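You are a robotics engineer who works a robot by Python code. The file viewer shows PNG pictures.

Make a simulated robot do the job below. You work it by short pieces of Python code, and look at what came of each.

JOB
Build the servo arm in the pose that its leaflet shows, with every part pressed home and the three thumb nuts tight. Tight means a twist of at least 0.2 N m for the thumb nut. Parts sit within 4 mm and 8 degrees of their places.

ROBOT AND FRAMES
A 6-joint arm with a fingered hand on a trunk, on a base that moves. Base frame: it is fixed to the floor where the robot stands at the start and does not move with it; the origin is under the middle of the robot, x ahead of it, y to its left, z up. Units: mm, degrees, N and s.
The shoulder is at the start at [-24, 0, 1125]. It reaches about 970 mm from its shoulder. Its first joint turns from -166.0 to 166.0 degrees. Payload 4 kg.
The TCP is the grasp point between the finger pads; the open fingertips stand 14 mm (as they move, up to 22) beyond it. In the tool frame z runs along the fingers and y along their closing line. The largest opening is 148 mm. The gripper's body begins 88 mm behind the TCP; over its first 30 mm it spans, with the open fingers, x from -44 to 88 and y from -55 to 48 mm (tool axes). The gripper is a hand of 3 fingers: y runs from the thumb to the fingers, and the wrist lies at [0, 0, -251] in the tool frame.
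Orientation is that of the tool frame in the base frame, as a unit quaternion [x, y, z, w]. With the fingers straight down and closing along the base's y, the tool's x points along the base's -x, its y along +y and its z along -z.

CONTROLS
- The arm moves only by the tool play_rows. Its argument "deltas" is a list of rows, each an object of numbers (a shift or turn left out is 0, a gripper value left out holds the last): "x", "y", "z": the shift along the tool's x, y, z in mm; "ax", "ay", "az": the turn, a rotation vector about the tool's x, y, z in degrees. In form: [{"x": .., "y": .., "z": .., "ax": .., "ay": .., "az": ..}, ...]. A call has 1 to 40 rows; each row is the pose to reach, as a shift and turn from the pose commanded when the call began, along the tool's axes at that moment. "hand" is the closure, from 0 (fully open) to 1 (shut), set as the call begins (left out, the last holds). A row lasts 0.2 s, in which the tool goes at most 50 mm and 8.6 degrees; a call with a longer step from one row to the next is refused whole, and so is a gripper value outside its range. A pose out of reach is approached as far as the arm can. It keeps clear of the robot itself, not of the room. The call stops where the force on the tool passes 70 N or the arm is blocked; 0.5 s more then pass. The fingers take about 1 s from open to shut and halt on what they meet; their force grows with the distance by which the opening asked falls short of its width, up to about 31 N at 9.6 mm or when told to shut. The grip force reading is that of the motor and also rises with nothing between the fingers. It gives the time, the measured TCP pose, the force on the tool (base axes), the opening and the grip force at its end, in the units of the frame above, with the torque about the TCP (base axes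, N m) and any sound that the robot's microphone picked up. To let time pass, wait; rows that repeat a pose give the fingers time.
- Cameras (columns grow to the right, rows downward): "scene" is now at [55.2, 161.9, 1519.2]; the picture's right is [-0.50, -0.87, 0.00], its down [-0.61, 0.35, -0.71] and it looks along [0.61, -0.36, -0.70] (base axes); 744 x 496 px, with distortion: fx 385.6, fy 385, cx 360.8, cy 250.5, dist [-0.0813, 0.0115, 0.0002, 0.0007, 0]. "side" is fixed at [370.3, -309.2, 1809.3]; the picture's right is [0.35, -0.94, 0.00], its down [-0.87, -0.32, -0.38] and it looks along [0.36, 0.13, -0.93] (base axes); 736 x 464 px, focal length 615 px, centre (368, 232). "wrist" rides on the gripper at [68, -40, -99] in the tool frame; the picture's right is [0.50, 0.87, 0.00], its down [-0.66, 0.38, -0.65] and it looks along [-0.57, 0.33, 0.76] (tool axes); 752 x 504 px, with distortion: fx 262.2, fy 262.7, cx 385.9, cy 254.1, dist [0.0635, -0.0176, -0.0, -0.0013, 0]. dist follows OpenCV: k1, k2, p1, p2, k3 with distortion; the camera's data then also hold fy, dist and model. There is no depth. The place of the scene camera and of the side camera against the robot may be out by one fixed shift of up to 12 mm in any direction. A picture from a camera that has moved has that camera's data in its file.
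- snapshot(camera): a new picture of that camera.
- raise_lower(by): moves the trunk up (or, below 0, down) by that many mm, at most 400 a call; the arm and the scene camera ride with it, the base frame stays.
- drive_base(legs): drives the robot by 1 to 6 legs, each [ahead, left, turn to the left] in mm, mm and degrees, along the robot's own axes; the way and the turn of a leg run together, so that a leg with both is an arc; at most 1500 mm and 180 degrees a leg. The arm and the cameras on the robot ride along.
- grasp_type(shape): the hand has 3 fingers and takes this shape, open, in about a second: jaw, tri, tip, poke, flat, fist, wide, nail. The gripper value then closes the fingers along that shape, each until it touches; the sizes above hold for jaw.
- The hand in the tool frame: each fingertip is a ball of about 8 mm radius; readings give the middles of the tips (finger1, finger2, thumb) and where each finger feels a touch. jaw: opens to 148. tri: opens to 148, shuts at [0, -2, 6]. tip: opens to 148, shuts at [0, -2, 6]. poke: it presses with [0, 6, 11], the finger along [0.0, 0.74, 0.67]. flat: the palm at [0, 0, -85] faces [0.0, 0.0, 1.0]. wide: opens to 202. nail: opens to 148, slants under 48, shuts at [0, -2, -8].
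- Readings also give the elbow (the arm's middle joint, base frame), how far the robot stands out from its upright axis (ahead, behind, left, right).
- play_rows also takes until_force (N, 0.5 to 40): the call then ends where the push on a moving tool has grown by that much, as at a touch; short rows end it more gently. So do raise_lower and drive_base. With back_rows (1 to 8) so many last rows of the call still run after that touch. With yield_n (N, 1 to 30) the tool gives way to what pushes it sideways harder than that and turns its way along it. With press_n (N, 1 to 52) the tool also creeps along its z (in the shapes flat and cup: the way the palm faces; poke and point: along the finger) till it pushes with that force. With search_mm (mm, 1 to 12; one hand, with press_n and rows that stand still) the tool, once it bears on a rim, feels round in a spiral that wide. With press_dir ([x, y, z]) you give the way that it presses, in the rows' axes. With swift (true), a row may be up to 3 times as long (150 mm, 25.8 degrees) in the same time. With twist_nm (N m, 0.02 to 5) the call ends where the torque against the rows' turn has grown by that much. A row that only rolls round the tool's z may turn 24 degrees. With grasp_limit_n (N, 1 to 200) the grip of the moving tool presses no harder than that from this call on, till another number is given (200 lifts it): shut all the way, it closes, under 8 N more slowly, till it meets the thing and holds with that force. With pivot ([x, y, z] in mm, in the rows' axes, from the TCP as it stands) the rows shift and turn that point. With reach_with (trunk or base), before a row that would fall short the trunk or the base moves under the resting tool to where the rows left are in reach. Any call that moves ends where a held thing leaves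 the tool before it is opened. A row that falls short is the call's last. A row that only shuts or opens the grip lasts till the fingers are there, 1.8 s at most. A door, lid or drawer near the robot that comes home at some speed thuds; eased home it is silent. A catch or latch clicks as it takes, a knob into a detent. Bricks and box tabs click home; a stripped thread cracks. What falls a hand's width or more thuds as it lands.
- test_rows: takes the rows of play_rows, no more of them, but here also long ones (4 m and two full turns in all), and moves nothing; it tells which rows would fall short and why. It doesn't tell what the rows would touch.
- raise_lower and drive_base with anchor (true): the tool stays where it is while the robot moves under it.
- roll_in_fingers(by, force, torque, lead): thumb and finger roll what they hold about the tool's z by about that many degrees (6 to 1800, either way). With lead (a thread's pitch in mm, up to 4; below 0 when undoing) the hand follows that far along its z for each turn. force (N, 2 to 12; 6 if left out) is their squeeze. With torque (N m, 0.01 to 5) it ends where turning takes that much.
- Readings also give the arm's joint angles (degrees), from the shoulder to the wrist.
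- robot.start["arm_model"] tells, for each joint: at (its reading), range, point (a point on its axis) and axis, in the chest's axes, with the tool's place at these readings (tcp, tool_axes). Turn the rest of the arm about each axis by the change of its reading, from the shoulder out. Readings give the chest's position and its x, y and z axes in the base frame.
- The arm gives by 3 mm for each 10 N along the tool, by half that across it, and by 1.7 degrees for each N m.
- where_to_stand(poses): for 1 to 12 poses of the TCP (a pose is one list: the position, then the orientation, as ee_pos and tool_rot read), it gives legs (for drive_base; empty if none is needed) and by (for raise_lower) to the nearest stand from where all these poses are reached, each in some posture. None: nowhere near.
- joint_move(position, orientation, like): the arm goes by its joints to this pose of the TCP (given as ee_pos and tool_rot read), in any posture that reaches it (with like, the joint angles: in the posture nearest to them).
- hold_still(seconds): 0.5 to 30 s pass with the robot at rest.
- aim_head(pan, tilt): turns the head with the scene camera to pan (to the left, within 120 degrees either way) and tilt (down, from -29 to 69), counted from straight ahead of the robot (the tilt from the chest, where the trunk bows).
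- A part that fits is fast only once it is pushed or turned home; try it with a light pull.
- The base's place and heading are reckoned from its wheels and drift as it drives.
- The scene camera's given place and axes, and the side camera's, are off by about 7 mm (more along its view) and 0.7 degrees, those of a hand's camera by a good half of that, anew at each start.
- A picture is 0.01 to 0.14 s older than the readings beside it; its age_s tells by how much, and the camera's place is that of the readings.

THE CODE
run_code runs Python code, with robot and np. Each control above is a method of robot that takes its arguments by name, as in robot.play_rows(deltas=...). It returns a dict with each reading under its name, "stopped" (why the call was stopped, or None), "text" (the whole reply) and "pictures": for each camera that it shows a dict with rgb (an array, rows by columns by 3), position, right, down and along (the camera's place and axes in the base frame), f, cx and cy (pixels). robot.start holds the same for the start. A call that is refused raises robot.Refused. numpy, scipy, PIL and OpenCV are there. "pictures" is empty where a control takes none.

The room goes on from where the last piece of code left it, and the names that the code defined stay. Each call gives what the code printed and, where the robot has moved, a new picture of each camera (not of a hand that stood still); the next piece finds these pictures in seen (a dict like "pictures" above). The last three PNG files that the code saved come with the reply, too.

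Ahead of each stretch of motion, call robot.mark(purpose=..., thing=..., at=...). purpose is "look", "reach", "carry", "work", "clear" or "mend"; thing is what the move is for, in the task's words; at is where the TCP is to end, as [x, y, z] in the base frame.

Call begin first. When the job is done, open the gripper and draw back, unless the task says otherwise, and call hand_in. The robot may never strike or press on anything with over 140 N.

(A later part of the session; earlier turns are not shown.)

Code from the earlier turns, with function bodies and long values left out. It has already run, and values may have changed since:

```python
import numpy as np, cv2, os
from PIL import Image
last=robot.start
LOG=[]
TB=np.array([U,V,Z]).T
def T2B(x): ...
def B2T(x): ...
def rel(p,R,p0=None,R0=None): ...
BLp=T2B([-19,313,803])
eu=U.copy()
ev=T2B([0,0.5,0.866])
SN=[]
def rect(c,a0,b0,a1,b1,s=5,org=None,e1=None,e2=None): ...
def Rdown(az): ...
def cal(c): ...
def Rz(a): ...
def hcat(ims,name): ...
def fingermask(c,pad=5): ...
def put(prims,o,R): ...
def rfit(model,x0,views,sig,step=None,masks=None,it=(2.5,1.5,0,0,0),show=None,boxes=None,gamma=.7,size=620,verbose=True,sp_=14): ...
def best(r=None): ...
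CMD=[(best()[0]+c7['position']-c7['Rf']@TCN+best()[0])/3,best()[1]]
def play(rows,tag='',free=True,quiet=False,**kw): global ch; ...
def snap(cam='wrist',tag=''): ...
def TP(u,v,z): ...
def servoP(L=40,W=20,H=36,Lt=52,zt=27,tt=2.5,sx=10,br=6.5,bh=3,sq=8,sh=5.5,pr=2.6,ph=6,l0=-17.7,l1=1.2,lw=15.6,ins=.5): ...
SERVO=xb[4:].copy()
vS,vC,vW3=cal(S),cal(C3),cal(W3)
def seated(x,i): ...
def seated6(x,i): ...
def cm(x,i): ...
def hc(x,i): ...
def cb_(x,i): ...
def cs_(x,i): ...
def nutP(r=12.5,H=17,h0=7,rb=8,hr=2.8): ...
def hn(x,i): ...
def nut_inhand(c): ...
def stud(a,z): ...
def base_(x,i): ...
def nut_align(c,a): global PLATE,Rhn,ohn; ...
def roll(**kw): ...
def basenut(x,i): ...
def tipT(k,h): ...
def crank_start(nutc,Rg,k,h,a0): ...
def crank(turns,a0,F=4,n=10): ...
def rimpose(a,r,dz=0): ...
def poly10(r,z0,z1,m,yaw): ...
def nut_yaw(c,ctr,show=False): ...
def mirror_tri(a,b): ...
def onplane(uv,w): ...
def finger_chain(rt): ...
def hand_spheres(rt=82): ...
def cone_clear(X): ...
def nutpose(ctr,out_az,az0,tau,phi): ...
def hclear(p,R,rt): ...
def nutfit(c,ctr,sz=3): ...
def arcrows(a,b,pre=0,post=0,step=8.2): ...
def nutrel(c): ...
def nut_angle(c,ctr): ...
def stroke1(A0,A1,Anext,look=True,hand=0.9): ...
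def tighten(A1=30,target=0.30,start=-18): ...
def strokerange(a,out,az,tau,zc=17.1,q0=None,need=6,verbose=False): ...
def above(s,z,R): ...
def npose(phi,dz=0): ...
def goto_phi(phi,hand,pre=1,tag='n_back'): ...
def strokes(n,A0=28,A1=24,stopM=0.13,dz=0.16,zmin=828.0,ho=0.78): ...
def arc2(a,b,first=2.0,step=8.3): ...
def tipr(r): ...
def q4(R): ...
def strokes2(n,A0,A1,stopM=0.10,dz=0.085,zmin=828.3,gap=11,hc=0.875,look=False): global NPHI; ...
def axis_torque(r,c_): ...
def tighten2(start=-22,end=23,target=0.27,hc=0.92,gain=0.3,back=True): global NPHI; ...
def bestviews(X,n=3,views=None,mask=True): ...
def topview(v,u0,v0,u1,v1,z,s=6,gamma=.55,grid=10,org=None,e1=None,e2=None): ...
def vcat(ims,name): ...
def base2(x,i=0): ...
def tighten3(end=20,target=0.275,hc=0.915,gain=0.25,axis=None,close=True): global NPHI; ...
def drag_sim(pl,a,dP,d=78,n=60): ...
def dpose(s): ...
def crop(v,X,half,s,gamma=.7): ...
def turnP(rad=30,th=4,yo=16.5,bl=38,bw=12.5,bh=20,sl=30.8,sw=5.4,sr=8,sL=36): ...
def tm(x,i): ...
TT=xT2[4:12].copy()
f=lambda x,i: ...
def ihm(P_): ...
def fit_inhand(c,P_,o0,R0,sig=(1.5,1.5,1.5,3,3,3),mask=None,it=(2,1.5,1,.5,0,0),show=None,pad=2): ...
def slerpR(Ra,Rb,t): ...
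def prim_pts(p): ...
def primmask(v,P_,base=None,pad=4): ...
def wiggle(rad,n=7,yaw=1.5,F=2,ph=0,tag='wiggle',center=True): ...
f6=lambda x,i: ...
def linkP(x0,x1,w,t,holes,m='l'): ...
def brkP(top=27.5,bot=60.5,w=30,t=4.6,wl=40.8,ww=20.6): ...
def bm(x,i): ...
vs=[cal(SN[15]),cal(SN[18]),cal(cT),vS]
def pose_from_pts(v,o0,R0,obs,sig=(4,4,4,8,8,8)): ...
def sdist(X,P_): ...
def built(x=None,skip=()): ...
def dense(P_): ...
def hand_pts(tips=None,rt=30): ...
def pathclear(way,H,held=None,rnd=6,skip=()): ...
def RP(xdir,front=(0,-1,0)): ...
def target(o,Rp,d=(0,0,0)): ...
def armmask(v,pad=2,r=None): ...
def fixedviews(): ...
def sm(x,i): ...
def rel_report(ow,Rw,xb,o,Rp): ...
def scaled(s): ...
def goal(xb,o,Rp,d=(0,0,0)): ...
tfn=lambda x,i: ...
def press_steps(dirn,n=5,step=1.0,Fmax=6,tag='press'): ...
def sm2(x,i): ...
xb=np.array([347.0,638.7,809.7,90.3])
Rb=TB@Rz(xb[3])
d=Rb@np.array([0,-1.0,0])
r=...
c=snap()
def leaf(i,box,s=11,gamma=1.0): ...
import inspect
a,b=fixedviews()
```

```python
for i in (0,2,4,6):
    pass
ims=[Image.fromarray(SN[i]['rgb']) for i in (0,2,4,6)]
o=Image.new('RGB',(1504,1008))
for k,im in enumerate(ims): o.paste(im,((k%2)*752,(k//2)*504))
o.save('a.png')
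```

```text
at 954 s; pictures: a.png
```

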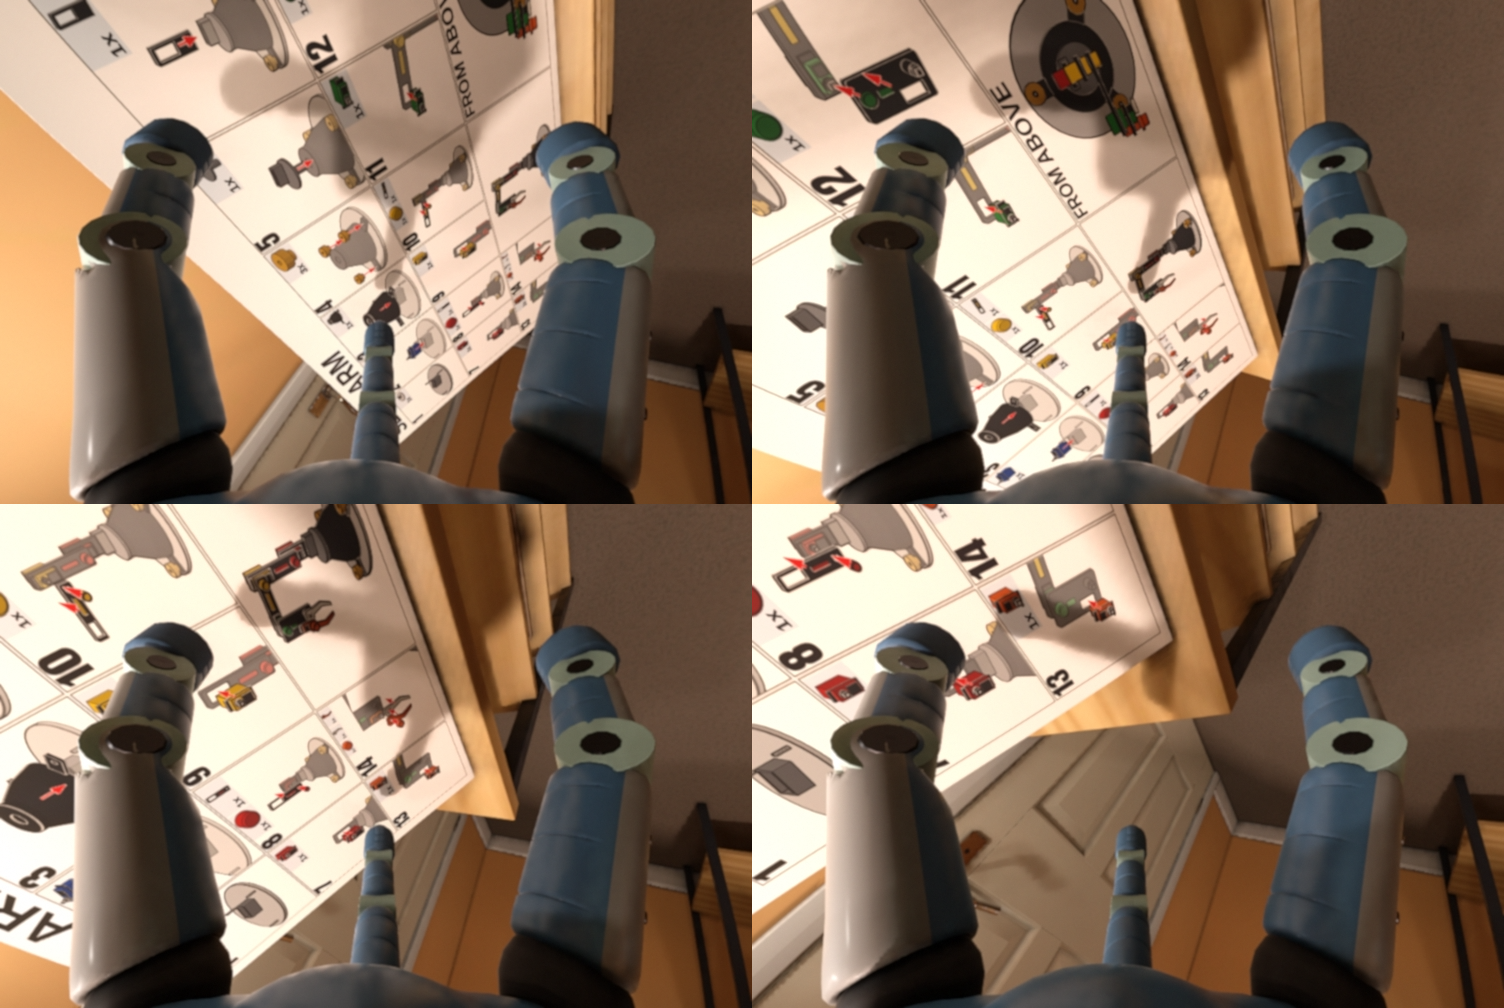

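```python
print([(s['id'],s['cam'],s['tag']) for s in SN[150:]])
print(TT)
for r in LOG[-32:]:
    print(r['tag'],r['time_s'],B2T(best(r)[0]).round(1),B2T(r['wrist_force']).round(1),r['opening'],r.get('heard',''),r['stopped'] or '')
c=snap('wrist','now')
Image.fromarray((255*(c['rgb']/255.)**.6).astype(np.uint8)).resize((1504,1008),Image.LANCZOS).save('a.png')
```

```text
[(150, 'wrist', 'grip'), (151, 'wrist', 'turn_carry'), (152, 'scene', 'turn_carry'), (153, 'side', 'turn_carry'), (154, 'wrist', 'turn_in'), (155, 'wrist', 'wiggle'), (156, 'wrist', 'to_brk'), (157, 'wrist', 'grip'), (158, 'wrist', 'brk_lift'), (159, 'wrist', 'grip'), (160, 'wrist', 'brk_carry'), (161, 'side', 'brk_carry'), (162, 'scene', 'brk_carry'), (163, 'side', 'brk_carry'), (164, 'scene', 'brk_carry'), (165, 'wrist', 'brk_in'), (166, 'wrist', 'brk_in2'), (167, 'wrist', 'press'), (168, 'wrist', 'brk_top'), (169, 'side', 'brk_top'), (170, 'scene', 'brk_top'), (171, 'wrist', 'press'), (172, 'wrist', 'press'), (173, 'wrist', 'grip'), (174, 'wrist', 'pull'), (175, 'wrist', 'press'), (176, 'side', 'press'), (177, 'scene', 'press')]
[29.9   4.2  15.98 37.17 11.91 20.04 30.52  6.82]
brk_in2 929.4 [336.3 644.2 944.7] [-0.8 -0.1  1.7] 30.2  stopped in row 14: the force on the tool changed by as much as was asked; the commanded pose now lies on the row's line, as far along as the tool got
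press 929.9 [335.7 644.1 944.3] [0.1 1.2 2.4] 30.2  
press 930.4 [335.9 644.2 942.7] [-0.8  1.2  4.3] 29.5  
press 930.6 [336.  644.4 943. ] [-0.3  2.2  4.1] 29.5  
press 931.0 [335.9 644.1 942.1] [-0.6  1.4  5.4] 29.4  
press 931.6 [336.  643.9 941.3] [-0.9  1.1  5.9] 29.6  
brk_top 933.6 [337.  636.9 941.1] [ 0.8  0.2 -0.2] 83.6  
brk_press 934.9 [337.  637.9 932.1] [ 0.7 -0.3  1.2] 84.6  
press 935.6 [337.4 638.2 929.8] [-0.4  0.7  3.9] 85.0  
press 936.3 [337.4 637.7 929.8] [-0.2  0.3  4. ] 84.8  
press 937.0 [337.4 638.4 928.7] [-0.1  0.2  5.8] 85.8  
press 937.7 [337.5 637.9 928.3] [-0.2  0.5 10.3] 85.7  
press 938.4 [337.9 637.5 928.4] [ 0.2  0.5 11.8] 86.0  
press 939.1 [337.1 638.2 926.9] [ 0.3  0.7 15.1] 85.6  
press 939.8 [337.9 638.1 926.3] [ 0.7  0.5 18.8] 85.6  
brk_up 941.1 [335.9 638.  956. ] [-0.3 -0.4 -0.7] 62.2  
grip 942.5 [335.4 637.9 958.4] [-0.1  0.   2.3] 32.2  
pull 943.6 [335.5 638.2 958.4] [0.2 0.2 0.8] 30.7  
pull 944.3 [335.4 637.5 959.9] [-0.5 -0.1 -0.1] 31.6  
pull 945.0 [335.7 638.5 959.7] [-0.3 -0.1 -0.1] 31.6  
pull 945.7 [336.3 638.3 961.1] [-0.7  0.8  0.2] 31.6  
pull 946.4 [336.7 638.  962.4] [-0.1  0.9 -0.6] 31.7  
brk_press 948.2 [337.5 638.9 948.7] [-0.9  0.3  1. ] 51.3  
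press 948.9 [337.2 637.9 946.9] [-0.  -0.1  1.8] 51.2  
press 949.6 [337.5 638.2 945.8] [-0.2 -0.5  5.6] 51.2  
press 950.3 [337.2 637.9 945.1] [1.4 0.8 7.6] 51.8  
press 951.0 [337.5 637.6 944. ] [ 0.1 -0.2  9.8] 51.9  
press 951.7 [337.7 637.6 944.3] [ 0.6  1.3 12.8] 51.9  
press 952.4 [337.7 636.8 943. ] [ 0.9 -0.1 17.7] 52.1  
press 953.1 [338.3 636.7 943. ] [ 0.8  1.3 21.8] 52.1  
press 953.8 [337.5 636.8 941.9] [-0.   0.2 25. ] 52.1  
press 954.5 [338.2 637.  940.8] [-0.1  1.7 27.9] 52.3
at 954 s; pictures: a.png
```

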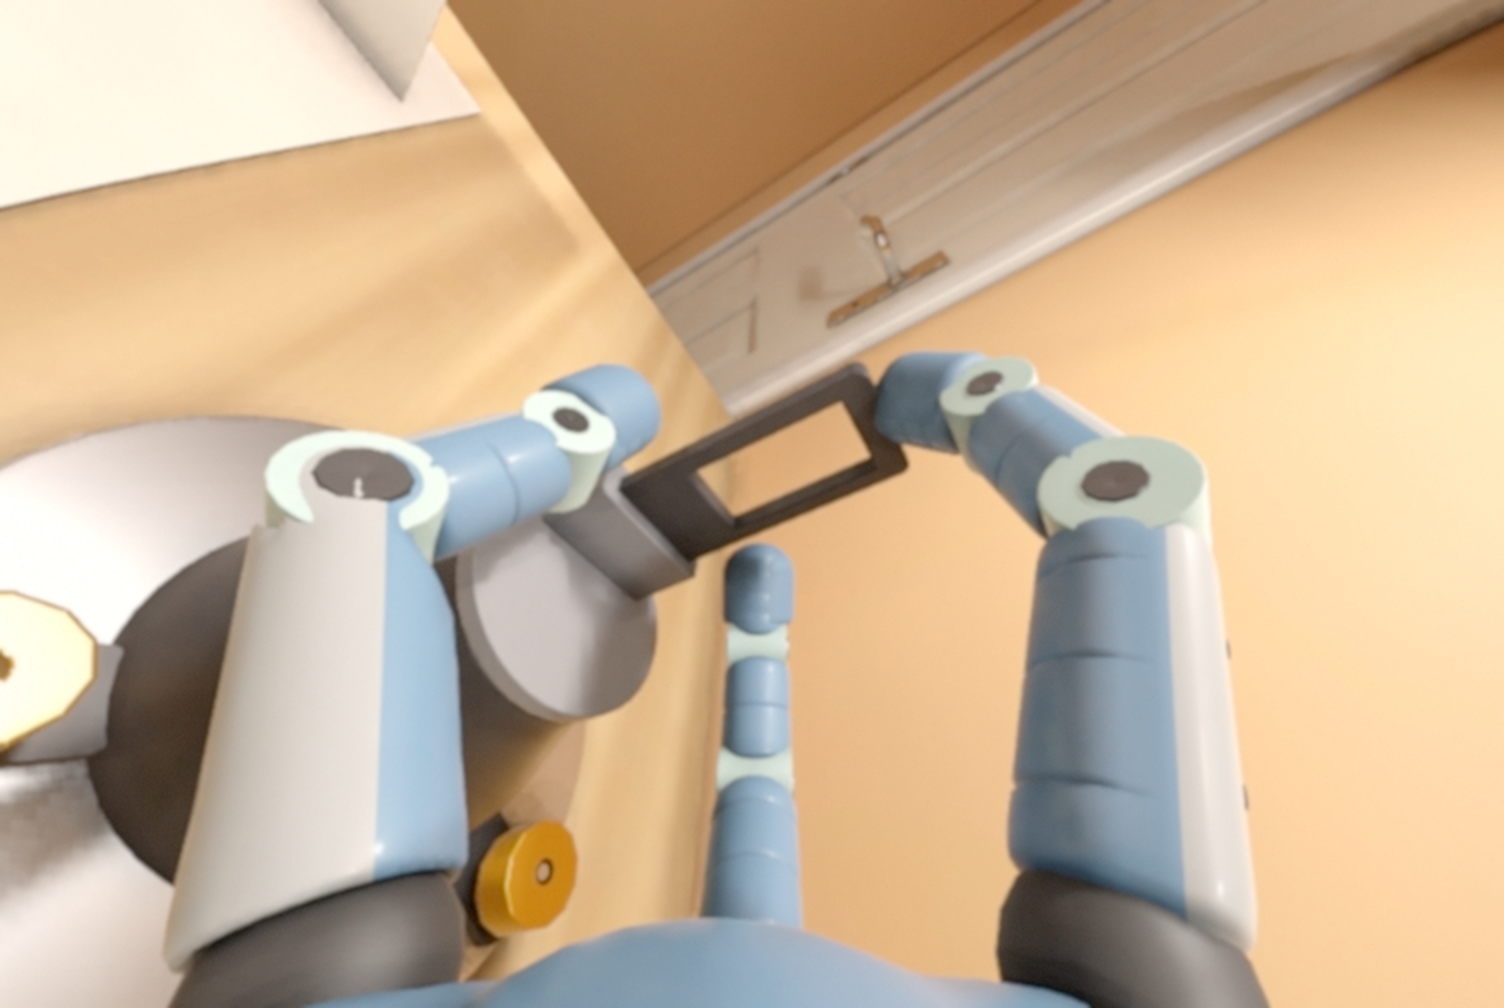

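```python
print(BLp,eu,ev)
def L(i,box,s=8): 
    return leaf(i,box,s)
im=L(0,(0,0,420,300),3.5); im.save('a.png')
im=L(6,(0,0,210,200),6); im.save('b.png')
```

```text
[275.77 149.26 803.  ] [ 0.42 -0.91  0.  ] [0.45 0.21 0.87]
at 954 s; pictures: a.png, b.png
```

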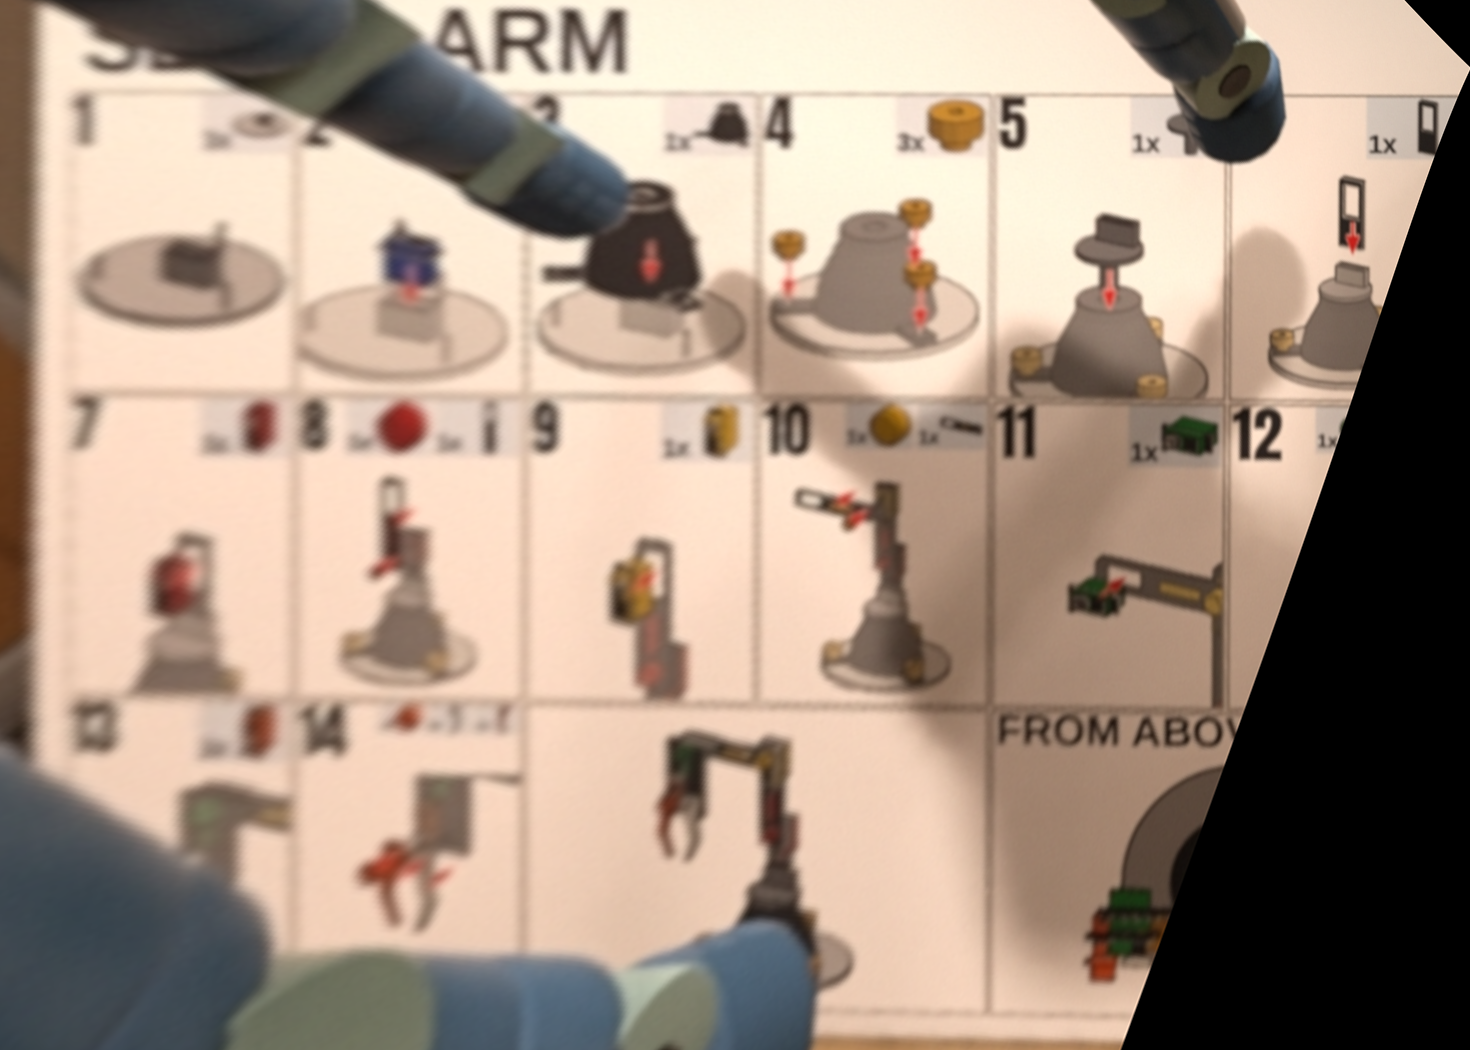

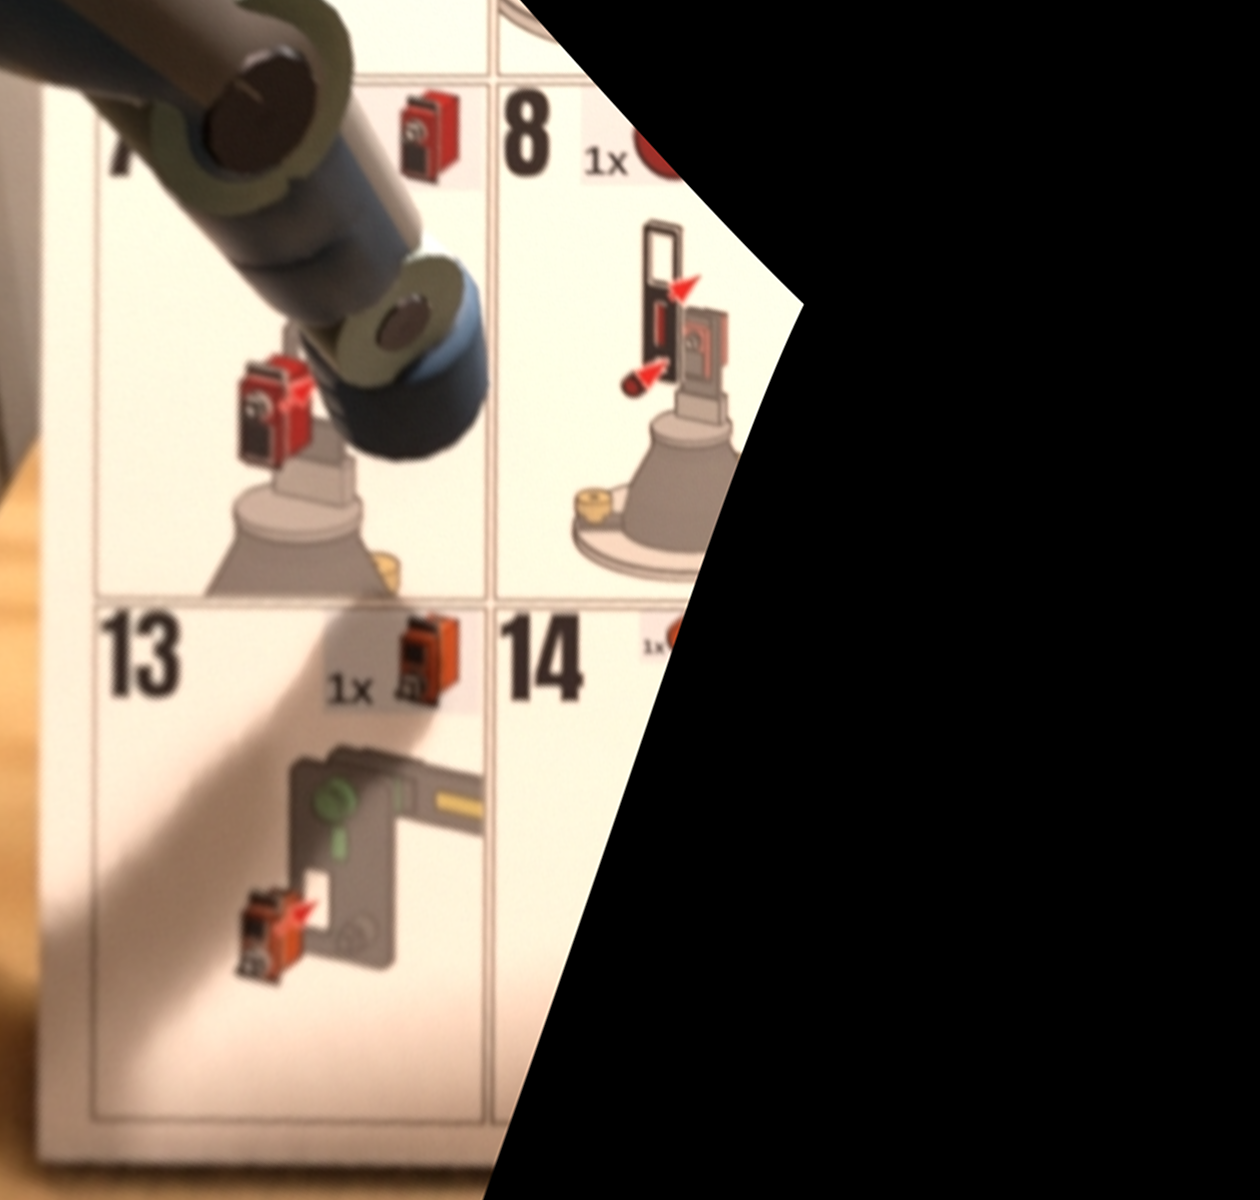

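```python
for i,r in enumerate(LOG):
    if 'heard' in r:
        for j in range(max(0,i-6),min(len(LOG),i+2)):
            s=LOG[j]; print(j,s['tag'],s['time_s'],B2T(best(s)[0]).round(1),B2T(s['wrist_force']).round(1),s['opening'],s['grip_force'],s.get('heard',''),(s['stopped'] or '')[:50])
        print()
idx=[i for i,r in enumerate(LOG) if 'blue' in r['tag']]
for j in range(idx[0],idx[-1]+6):
    s=LOG[j]; print(j,s['tag'],B2T(best(s)[0]).round(1),B2T(s['wrist_force']).round(1),s['opening'],s['grip_force'],s['shape'],s['fingertips'])
```

```text
22 blue3 49.8 [642.8 554.6 887.5] [-0.1  0.4  0.2] 25.3 21.9  
23 blue4 55.2 [359.5 634.4 884.7] [ 0.2  0.4 -1.2] 24.8 21.7  
24 blue5 55.8 [356.3 633.6 874.3] [ 1.   0.4 -1.1] 24.8 22.1  
25 blue6 57.2 [357.6 634.4 870.1] [ 0.1  0.5 -0.6] 24.7 30.4  stopped in row 4: the force on the tool changed by
26 blue7 59.7 [357.4 633.9 863. ] [1.3 3.  0.2] 24.4 31.3  
27 blue8 61.2 [358.3 634.3 848.7] [ 0.  -0.9 -0.2] 23.8 22.2  
28 blue9 62.0 [358.1 634.5 846.3] [ 0.3  0.3 -2.7] 23.8 22.0 snap 
29 blue9 62.9 [357.7 634.7 846.4] [ 3.  -0.7  1.8] 24.0 31.0  

26 blue7 59.7 [357.4 633.9 863. ] [1.3 3.  0.2] 24.4 31.3  
27 blue8 61.2 [358.3 634.3 848.7] [ 0.  -0.9 -0.2] 23.8 22.2  
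28 blue9 62.0 [358.1 634.5 846.3] [ 0.3  0.3 -2.7] 23.8 22.0 snap 
29 blue9 62.9 [357.7 634.7 846.4] [ 3.  -0.7  1.8] 24.0 31.0  
30 blue9 63.6 [358.3 634.9 846.4] [ 1.2 -0.5  5.5] 24.0 30.9  
31 blue9 64.3 [358.5 634.2 845.8] [ 2.7 -2.8 14. ] 24.4 31.2  
32 rel 65.3 [358.9 633.5 846.4] [ 0.5 -0.3  0. ] 62.8 0.1 pop 
33 blue10 66.4 [359.4 633.3 894.5] [ 0.5 -0.2  0.1] 60.9 0.0  

57 reseat 92.3 [357.3 631.7 848.9] [0.6 2.6 1.1] 23.8 14.9  
58 reseat 93.0 [357.  631.9 848.7] [0.7 0.8 1.4] 23.8 14.9  
59 reseat 93.7 [356.6 632.3 849.8] [-0.8  0.9  4.7] 23.8 14.6  
60 reseat 94.4 [356.7 631.9 849.1] [0.3 0.5 7. ] 23.8 14.9  
61 rel 95.3 [357.2 631.  848. ] [-0.7  0.6  0.5] 52.2 0.0  
62 over 96.4 [387.4 635.  863.6] [-0.5 -0.2  0.8] 57.1 0.1  
63 touch 97.6 [388.1 634.7 861.6] [-0.5 -0.2  1.3] 56.0 0.0 snap stopped in row 3: the force on the tool changed by
64 cone2 100.7 [635.8 372.6 914.2] [ 0.2 -0.1  0.1] 113.6 0.0  

445 to_turn 895.3 [686.9 666.5 890. ] [-0.7  1.1  0.1] 78.3 0.0  
446 turn_down 897.5 [686.1 667.  848. ] [-0.  -0.1  0.6] 78.3 0.1  
447 turn_up 898.1 [686.4 667.  849.7] [-0.7 -0.4  0.5] 78.3 0.1  
448 grip 899.2 [686.4 666.8 849. ] [-0.8 -0.4  0.4] 55.8 20.9  
449 turn_carry 903.2 [344.6 638.6 941.7] [-0.1 -0.7 -0.8] 55.9 19.6  
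450 turn_in 906.9 [345.3 637.7 897.5] [-1.1  0.2  0.8] 55.9 19.9  stopped in row 16: the force on the tool changed b
451 wiggle 909.0 [345.5 637.3 899.3] [-0.3 -1.8  5.3] 45.4 1.5 snap 
452 turn_rel 910.3 [345.8 637.9 939.1] [-0.6  0.7  0.3] 70.7 0.1  

19 blue1 [638.6 565.2 923.7] [-0.7  0.6  0.4] 66.8 0.1 jaw [[35.6, 21.2, 6.2], [-36.1, 21.4, 6.1], [0.5, -40.9, 5.1]]
20 blue2 [643.8 555.  842.1] [ 0.2 -0.3 -0.2] 55.0 0.0 jaw [[30.8, 17.9, 4.9], [-30.5, 17.6, 6.0], [-0.5, -35.9, 5.6]]
21 grip [643.8 555.4 842.8] [ 0.5 -0.2 -0.2] 25.9 30.8 jaw [[6.8, 8.3, 1.7], [-5.2, 8.5, -0.1], [0.2, -21.2, 5.2]]
22 blue3 [642.8 554.6 887.5] [-0.1  0.4  0.2] 25.3 21.9 jaw [[6.8, 8.3, 1.7], [-3.6, 9.5, 1.2], [0.2, -21.2, 5.2]]
23 blue4 [359.5 634.4 884.7] [ 0.2  0.4 -1.2] 24.8 21.7 jaw [[6.8, 8.3, 1.7], [-3.6, 9.5, 1.2], [0.2, -21.2, 5.2]]
24 blue5 [356.3 633.6 874.3] [ 1.   0.4 -1.1] 24.8 22.1 jaw [[6.8, 8.3, 1.7], [-3.6, 9.5, 1.2], [0.2, -21.2, 5.2]]
25 blue6 [357.6 634.4 870.1] [ 0.1  0.5 -0.6] 24.7 30.4 jaw [[6.8, 8.3, 1.7], [-3.5, 9.0, -0.4], [0.2, -21.2, 5.2]]
26 blue7 [357.4 633.9 863. ] [1.3 3.  0.2] 24.4 31.3 jaw [[7.4, 8.3, 1.6], [-4.0, 7.6, 0.1], [-0.2, -20.3, 6.2]]
27 blue8 [358.3 634.3 848.7] [ 0.  -0.9 -0.2] 23.8 22.2 jaw [[7.4, 8.3, 1.6], [-4.9, 7.4, 1.0], [-0.1, -21.5, 5.5]]
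28 blue9 [358.1 634.5 846.3] [ 0.3  0.3 -2.7] 23.8 22.0 jaw [[7.4, 8.3, 1.6], [-4.9, 7.4, 1.0], [-0.7, -20.7, 6.0]]
29 blue9 [357.7 634.7 846.4] [ 3.  -0.7  1.8] 24.0 31.0 jaw [[7.4, 8.3, 1.6], [-4.9, 7.4, 1.0], [-0.7, -20.7, 6.0]]
30 blue9 [358.3 634.9 846.4] [ 1.2 -0.5  5.5] 24.0 30.9 jaw [[7.4, 8.3, 1.6], [-4.9, 7.4, 1.0], [-0.7, -20.7, 6.0]]
31 blue9 [358.5 634.2 845.8] [ 2.7 -2.8 14. ] 24.4 31.2 jaw [[7.4, 8.3, 1.6], [-4.5, 8.7, -0.1], [-0.7, -20.7, 6.0]]
32 rel [358.9 633.5 846.4] [ 0.5 -0.3  0. ] 62.8 0.1 jaw [[31.7, 18.4, 5.1], [-30.3, 19.4, 5.1], [-0.1, -39.4, 5.0]]
33 blue10 [359.4 633.3 894.5] [ 0.5 -0.2  0.1] 60.9 0.0 jaw [[33.2, 18.7, 5.4], [-32.9, 18.6, 6.2], [0.3, -38.9, 4.4]]
34 cone1 [635.5 370.  922.7] [-0.2 -0.1  0.6] 111.0 0.0 jaw [[56.2, 32.9, 6.7], [-55.7, 32.7, 5.9], [1.1, -65.7, 5.6]]
35 blue11 [356.1 633.  867.7] [-0.5 -0.1 -0.7] 55.6 0.1 jaw [[30.6, 17.8, 6.6], [-31.2, 17.9, 6.2], [-0.2, -36.0, 6.3]]
36 blue12 [355.4 633.1 847.4] [-0.2 -0.2  0.8] 55.6 0.0 jaw [[30.6, 17.8, 6.6], [-31.2, 17.9, 6.2], [-0.2, -36.0, 6.3]]
37 grip [355.7 631.3 848.7] [ 1.4 -0.4  1.7] 28.5 9.8 jaw [[13.8, 12.7, 3.8], [-17.4, 12.7, 5.8], [0.2, -19.2, 5.1]]
38 blue13 [356.3 632.8 848.2] [ 4.2 -0.2  5.1] 25.4 17.9 jaw [[9.0, 11.9, 2.6], [-11.1, 12.1, 4.4], [0.2, -19.2, 5.1]]
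39 blue13 [357.4 631.1 848.2] [4.  0.8 7. ] 24.5 17.8 jaw [[9.0, 11.9, 2.6], [-10.1, 12.5, 3.9], [0.2, -19.2, 5.1]]
40 blue13 [357.4 631.1 848.3] [3.5 0.2 8.2] 25.0 18.2 jaw [[9.1, 11.2, 3.0], [-10.1, 12.5, 3.9], [0.2, -19.2, 5.1]]
41 pull [358.1 631.1 848.1] [1.5 0.1 1.9] 24.8 17.8 jaw [[8.2, 10.6, 4.0], [-10.7, 11.3, 4.2], [0.2, -19.2, 5.1]]
42 pull [357.5 631.2 848.4] [ 2.1 -0.7  0.8] 24.3 17.1 jaw [[8.2, 10.6, 4.0], [-10.7, 11.3, 4.2], [0.2, -19.2, 5.1]]
43 pull [356.7 632.  849.3] [-1.7  0.4 -0.3] 24.2 15.8 jaw [[6.9, 9.1, 0.6], [-6.0, 9.3, 1.2], [-0.1, -20.0, 6.2]]
44 pull [356.1 631.6 851.2] [-0.6 -0.1  0.1] 23.7 14.5 jaw [[7.0, 9.0, 1.6], [-7.2, 9.0, 1.6], [-0.1, -20.7, 6.1]]
45 pull [356.7 632.5 851.8] [-1.1  0.1 -1.3] 23.4 13.3 jaw [[7.0, 9.0, 1.6], [-7.2, 9.0, 1.6], [-0.1, -20.7, 6.1]]
at 954 s; pictures: none, as the robot has not moved
```

```python
WV=[s for s in SN if s['cam']=='wrist' and 'pf' in s]
X=TP(570,692,830)
bv=bestviews(X,8); print(bv)
ims=[crop(cal(SN[b[1]]),X,45,4) for b in bv[:4]]
hcat(ims,'a.png')
sv=[s for s in SN if s['cam']=='side']
print([(s['id'],s['tag']) for s in sv])
print(vS.keys(), vS.get('id'))
```

```text
[(np.float64(301.0421683464796), 114, 213, np.float64(0.61), [699.0, 179.0]), (np.float64(352.93661588433747), 116, 205, np.float64(0.46), [715.0, 323.0]), (np.float64(358.5862495945212), 120, 207, np.float64(0.46), [702.0, 328.0]), (np.float64(359.20971410640925), 118, 207, np.float64(0.45), [702.0, 327.0]), (np.float64(361.900131809789), 117, 208, np.float64(0.45), [704.0, 328.0]), (np.float64(362.78852819592225), 122, 207, np.float64(0.45), [707.0, 331.0]), (np.float64(362.78852819592225), 123, 207, np.float64(0.45), [707.0, 331.0]), (np.float64(363.6134241551542), 119, 207, np.float64(0.45), [702.0, 331.0])]
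[(1, 'D'), (3, 'A'), (5, 'B'), (7, 'C'), (9, 'plate1'), (16, 'blue1'), (25, 'cone1'), (41, 'open'), (48, 'rim4'), (67, 'n_tight'), (72, 'n2_carry'), (146, 'n3_rel'), (153, 'turn_carry'), (161, 'brk_carry'), (163, 'brk_carry'), (169, 'brk_top'), (176, 'press')]
dict_keys(['position', 'right', 'down', 'along', 'f', 'cx', 'cy', 'age_s', 'rgb', 'cam']) None
at 954 s; pictures: a.png
```

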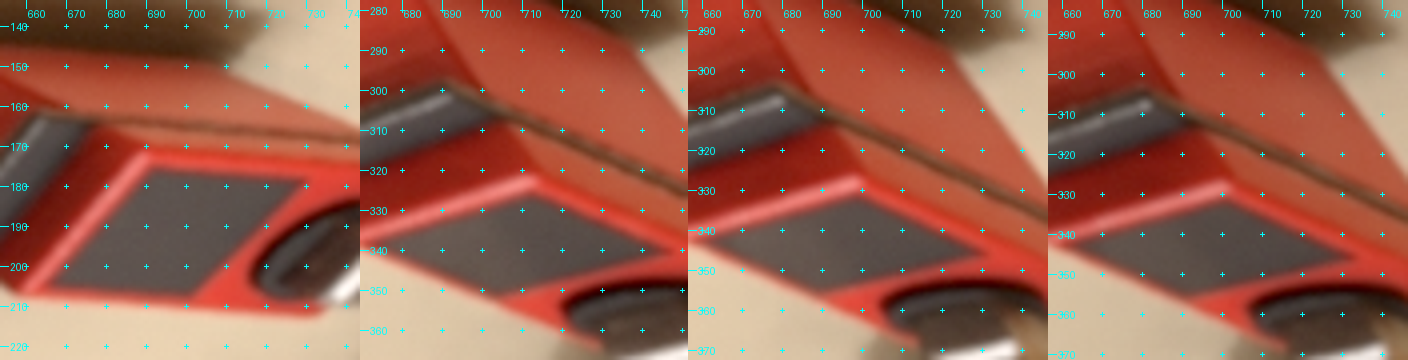

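```python
def sideview(i):
    a=dict(vS); a['rgb']=SN[i]['rgb']; return a
ims=[topview(sideview(i),520,650,640,740,840,4) for i in (1,9,25,67)]
hcat(ims,'a.png')
ims=[topview(cal(SN[i]),520,650,640,740,840.4,4) for i in (114,116,156,149)]
hcat(ims,'b.png')
```

```text
at 954 s; pictures: a.png, b.png
```

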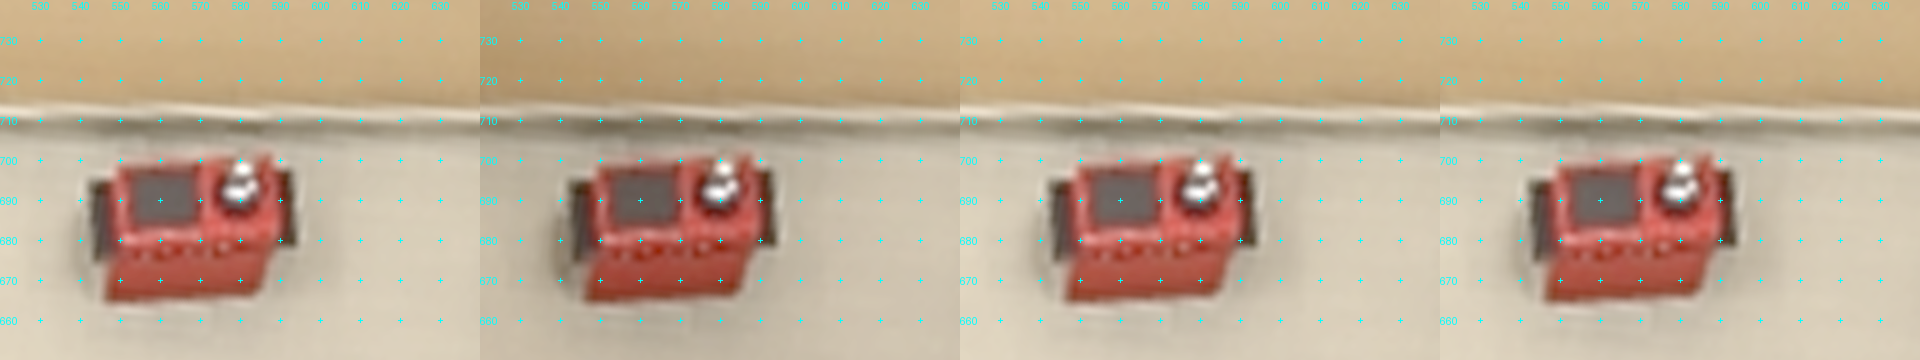

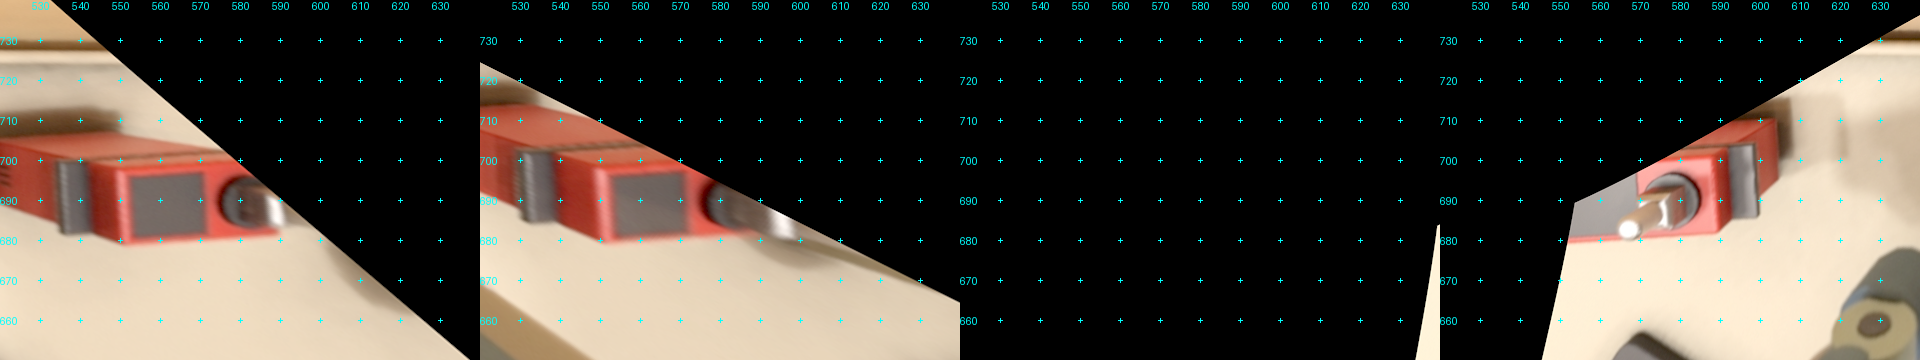

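```python
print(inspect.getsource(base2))
for j in range(36,65):
    s=LOG[j]; p,R=best(s); tp=np.array(s['fingertips']); z=(p+tp@R.T)[:,2]
    print(j,s['tag'],B2T(p).round(1),B2T(s['wrist_force']).round(1),s['opening'],s['grip_force'],z.round(1),s['touch'],s.get('heard',''))
vs=[cal(SN[114]),cal(SN[116]),cal(SN[149]),sideview(9)]
mS=lambda x,i:put(servoP(*SERVO),TP(x[0],x[1],x[2]),TB@Rz(x[3]))
xr=rfit(mS,np.array([569.5,690,805.8,3.5]),vs[:3],[3,3,1,3],step=[.25,.25,.25,.5],masks=[fingermask(SN[i]) for i in (114,116,149)],show='a.png')
print(xr)
```

```text
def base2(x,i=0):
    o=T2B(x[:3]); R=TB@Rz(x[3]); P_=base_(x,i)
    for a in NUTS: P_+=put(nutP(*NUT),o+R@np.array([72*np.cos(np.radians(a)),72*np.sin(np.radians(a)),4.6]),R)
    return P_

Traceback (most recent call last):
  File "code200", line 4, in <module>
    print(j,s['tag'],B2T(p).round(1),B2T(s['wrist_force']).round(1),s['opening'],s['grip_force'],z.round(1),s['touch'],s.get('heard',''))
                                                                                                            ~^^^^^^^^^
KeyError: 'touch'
at 954 s; pictures: none, as the robot has not moved
```

```python
for j in range(26,65):
    s=LOG[j]; p,R=best(s); tp=np.array(s['fingertips']); z=(p+tp@R.T)[:,2]
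    print(j,s['tag'],B2T(p).round(1),B2T(s['wrist_force']).round(1),s['opening'],s['grip_force'],z.round(1),s.get('touch'),s.get('heard',''))
vs=[cal(SN[114]),cal(SN[116]),cal(SN[149]),sideview(9)]
mS=lambda x,i:put(servoP(*SERVO),TP(x[0],x[1],x[2]),TB@Rz(x[3]))
xr=rfit(mS,np.array([569.5,690,805.8,3.5]),vs[:3],[3,3,1,3],step=[.25,.25,.25,.5],masks=[fingermask(SN[i]) for i in (114,116,149)],show='a.png')
print(xr)
```

```text
26 blue7 [357.4 633.9 863. ] [1.3 3.  0.2] 24.4 31.3 [860.7 861.7 859.3] [[4.9, 5.0, 5.3], [-3.4, 4.9, 3.2], [-0.4, -17.3, 4.7]] 
27 blue8 [358.3 634.3 848.7] [ 0.  -0.9 -0.2] 23.8 22.2 [846.5 846.6 845.9] [[5.0, 5.1, 6.9], [-2.9, 4.9, 5.1], [-0.3, -16.9, 5.2]] 
28 blue9 [358.1 634.5 846.3] [ 0.3  0.3 -2.7] 23.8 22.0 [844.1 844.2 842.9] [[4.6, 5.2, 5.2], [-3.6, 5.5, 5.1], [-0.6, -16.8, 4.7]] snap
29 blue9 [357.7 634.7 846.4] [ 3.  -0.7  1.8] 24.0 31.0 [844.2 844.3 843. ] [[5.1, 5.2, 6.2], [-3.4, 5.1, 3.8], [-0.6, -17.5, 4.8]] 
30 blue9 [358.3 634.9 846.4] [ 1.2 -0.5  5.5] 24.0 30.9 [844.2 844.3 843. ] [[4.7, 5.5, 5.3], [-2.8, 5.0, 4.2], [1.2, -16.6, 5.5]] 
31 blue9 [358.5 634.2 845.8] [ 2.7 -2.8 14. ] 24.4 31.2 [843.6 844.6 842.3] [[5.3, 6.0, 6.9], [-2.9, 5.0, 4.3], [0.3, -17.1, 5.9]] 
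32 rel [358.9 633.5 846.4] [ 0.5 -0.3  0. ] 62.8 0.1 [840.7 837.4 846.1] None pop
33 blue10 [359.4 633.3 894.5] [ 0.5 -0.2  0.1] 60.9 0.0 [889.2 888.2 890.3] None 
34 cone1 [635.5 370.  922.7] [-0.2 -0.1  0.6] 111.0 0.0 [916.2 916.7 916.8] None 
35 blue11 [356.1 633.  867.7] [-0.5 -0.1 -0.7] 55.6 0.1 [861.3 861.3 861.3] None 
36 blue12 [355.4 633.1 847.4] [-0.2 -0.2  0.8] 55.6 0.0 [840.8 841.3 841.1] None 
37 grip [355.7 631.3 848.7] [ 1.4 -0.4  1.7] 28.5 9.8 [844.8 842.9 843.6] [[14.4, 8.3, 13.1], [-17.1, 7.4, 14.1], [0.3, -16.2, 8.2]] 
38 blue13 [356.3 632.8 848.2] [ 4.2 -0.2  5.1] 25.4 17.9 [845.6 843.8 843. ] [[9.2, 6.6, 12.1], [-10.8, 7.2, 12.1], [-0.8, -16.9, 7.3]] 
39 blue13 [357.4 631.1 848.2] [4.  0.8 7. ] 24.5 17.8 [845.6 844.3 843.1] [[8.4, 7.1, 11.5], [-10.2, 7.6, 11.7], [-0.2, -17.2, 6.9]] 
40 blue13 [357.4 631.1 848.3] [3.5 0.2 8.2] 25.0 18.2 [845.2 844.4 843.1] [[7.8, 6.4, 11.7], [-10.4, 7.6, 11.3], [-0.5, -17.5, 7.5]] 
41 pull [358.1 631.1 848.1] [1.5 0.1 1.9] 24.8 17.8 [844.1 844.  843. ] [[7.0, 6.2, 12.7], [-9.7, 5.6, 12.2], [-0.3, -18.2, 7.6]] 
42 pull [357.5 631.2 848.4] [ 2.1 -0.7  0.8] 24.3 17.1 [844.4 844.3 843.3] [[8.3, 5.7, 11.1], [-10.5, 6.3, 12.4], [0.7, -16.9, 7.4]] 
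43 pull [356.7 632.  849.3] [-1.7  0.4 -0.3] 24.2 15.8 [848.6 848.1 843.1] [[6.5, 4.4, 1.9], [-4.5, 4.9, 1.7], [-0.3, -17.6, 5.8]] 
44 pull [356.1 631.6 851.2] [-0.6 -0.1  0.1] 23.7 14.5 [849.6 849.6 845.1] [[6.2, 3.1, 2.7], [-5.4, 3.4, 2.2], [0.0, -15.7, 6.2]] 
45 pull [356.7 632.5 851.8] [-1.1  0.1 -1.3] 23.4 13.3 [850.2 850.2 845.7] [[7.2, 3.6, 2.3], [-6.9, 4.0, 2.2], [-0.2, -16.9, 6.1]] 
46 reseat [357.  631.9 850.5] [-0.2  1.   0.2] 23.3 13.4 [848.9 848.9 844.4] [[6.9, 4.2, 2.1], [-7.3, 4.0, 3.2], [0.1, -17.2, 6.6]] 
47 reseat [357.2 632.  850.4] [ 0.2  1.9 -0.3] 23.7 13.7 [848.8 848.9 844.3] [[6.6, 2.6, 2.3], [-6.2, 4.3, 2.8], [0.3, -16.7, 5.3]] 
48 reseat [356.6 632.4 849.8] [-1.1  0.4  1.7] 23.7 13.4 [848.1 847.  843.7] [[7.5, 3.1, 2.4], [-7.4, 4.7, 3.1], [0.1, -16.7, 6.6]] 
49 reseat [356.7 632.5 849.7] [-1.3  0.8  0.4] 23.9 15.0 [848.1 846.7 844.7] [[6.6, 4.1, 3.1], [-6.6, 3.7, 3.5], [-0.2, -17.1, 6.5]] 
50 reseat [357.1 632.3 848.8] [-1.1  0.7  2.9] 24.2 16.4 [847.1 846.  843.8] [[7.0, 3.9, 2.5], [-7.6, 3.6, 3.2], [0.3, -16.9, 5.7]] 
51 reseat [356.9 632.6 849. ] [-0.8  0.6  5.3] 24.3 17.9 [847.3 846.2 844. ] [[6.7, 3.5, 2.6], [-6.6, 4.7, 4.2], [-0.5, -17.2, 6.5]] 
52 reseat [356.9 632.6 849. ] [-0.9 -0.1  3.6] 24.3 16.3 [847.4 846.2 844.1] [[6.8, 3.9, 3.3], [-7.3, 4.3, 3.7], [-0.1, -16.5, 6.0]] 
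53 out [356.7 631.8 858.8] [ 0.  -0.2 -0.3] 24.0 15.9 [857.1 855.5 853.8] [[7.4, 4.2, 2.9], [-7.6, 3.9, 3.4], [0.3, -15.7, 5.6]] 
54 in [357.7 632.1 853.3] [-0.3  0.5  1.4] 23.8 13.7 [851.7 850.  848.3] [[6.5, 3.4, 3.3], [-7.4, 4.0, 3.1], [0.0, -18.0, 5.3]] 
55 reseat [357.4 632.1 851.2] [-0.2 -0.6 -0.1] 23.8 14.6 [849.6 847.9 846.2] [[7.0, 3.9, 2.8], [-7.9, 4.1, 3.9], [-0.8, -17.6, 4.7]] 
56 reseat [357.7 632.4 850.8] [-0.1  0.6  0.4] 23.8 14.5 [849.1 847.5 845.8] [[7.1, 4.3, 2.8], [-7.8, 4.0, 2.4], [-0.4, -17.1, 5.3]] 
57 reseat [357.3 631.7 848.9] [0.6 2.6 1.1] 23.8 14.9 [847.3 845.6 843.9] [[6.7, 3.2, 1.8], [-8.3, 3.9, 3.2], [-0.4, -17.6, 4.9]] 
58 reseat [357.  631.9 848.7] [0.7 0.8 1.4] 23.8 14.9 [847.1 845.5 843.8] [[7.0, 3.9, 2.4], [-7.5, 3.6, 3.1], [-0.9, -17.1, 6.3]] 
59 reseat [356.6 632.3 849.8] [-0.8  0.9  4.7] 23.8 14.6 [848.1 846.5 844.8] [[6.4, 4.0, 3.3], [-8.3, 4.1, 3.5], [0.2, -16.7, 5.8]] 
60 reseat [356.7 631.9 849.1] [0.3 0.5 7. ] 23.8 14.9 [847.4 845.8 844.1] [[7.8, 4.2, 2.4], [-8.7, 3.9, 4.5], [0.7, -16.7, 6.3]] 
61 rel [357.2 631.  848. ] [-0.7  0.6  0.5] 52.2 0.0 [844.4 843.1 841.8] None 
62 over [387.4 635.  863.6] [-0.5 -0.2  0.8] 57.1 0.1 [857.6 857.3 857.3] None 
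63 touch [388.1 634.7 861.6] [-0.5 -0.2  1.3] 56.0 0.0 [855.6 855.3 855.4] [None, None, [0.7, -38.3, 14.5]] snap
64 cone2 [635.8 372.6 914.2] [ 0.2 -0.1  0.1] 113.6 0.0 [908.2 907.8 908.1] None 
fit [569.37 689.83 805.87   3.94] 
   +- [0.02 0.01 0.02 0.04] res [10.9, 11.9, 14.3] last step 0.02
[569.37 689.83 805.87   3.94]
at 954 s; pictures: a.png
```

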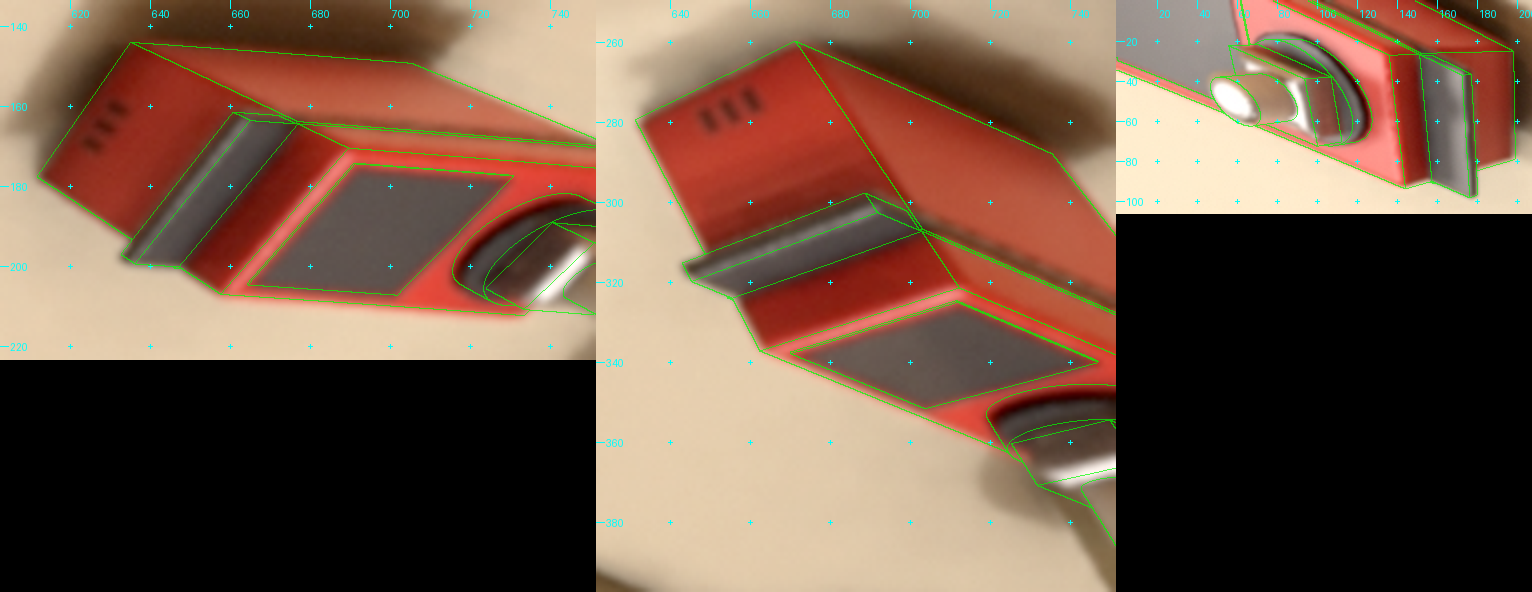

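```python
XR=xr.copy()
def servo_grip_pose(x,ax,zc):
    """tool pose: axis at ax along the servo, tip centres zc over its bottom, thumb toward the shaft end"""
    o=TP(*x[:3]); R=TB@Rz(x[3]); return o+R@np.array([ax,0,zc+5.0]),Rdown(x[3]+270)
pg,Rg=servo_grip_pose(XR,13.0,26.8)
p0,R0=best()
way=[(p0+[0,0,14],R0),(p0+[0,0,16]+T2B([45,0,0]),R0),(pg+[0,0,75]+T2B([-30,-10,0]),slerpR(R0,Rg,.85)),(pg+[0,0,42],Rg)]
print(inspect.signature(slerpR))
qs=pathclear(way,hand_pts(last['fingertips']),rnd=10); print(np.round(qs)[::3])
```

```text
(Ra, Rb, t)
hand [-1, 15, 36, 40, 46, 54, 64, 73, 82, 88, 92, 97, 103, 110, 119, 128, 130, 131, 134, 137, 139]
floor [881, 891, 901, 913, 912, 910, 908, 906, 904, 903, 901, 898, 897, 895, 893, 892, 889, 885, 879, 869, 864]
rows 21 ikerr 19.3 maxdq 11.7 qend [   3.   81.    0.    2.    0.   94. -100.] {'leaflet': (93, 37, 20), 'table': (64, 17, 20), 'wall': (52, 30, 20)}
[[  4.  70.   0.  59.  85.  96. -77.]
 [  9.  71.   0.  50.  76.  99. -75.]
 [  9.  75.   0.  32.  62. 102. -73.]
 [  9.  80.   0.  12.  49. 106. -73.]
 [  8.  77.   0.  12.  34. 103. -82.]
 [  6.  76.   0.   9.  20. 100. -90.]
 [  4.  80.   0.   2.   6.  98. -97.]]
at 954 s; pictures: none, as the robot has not moved
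```

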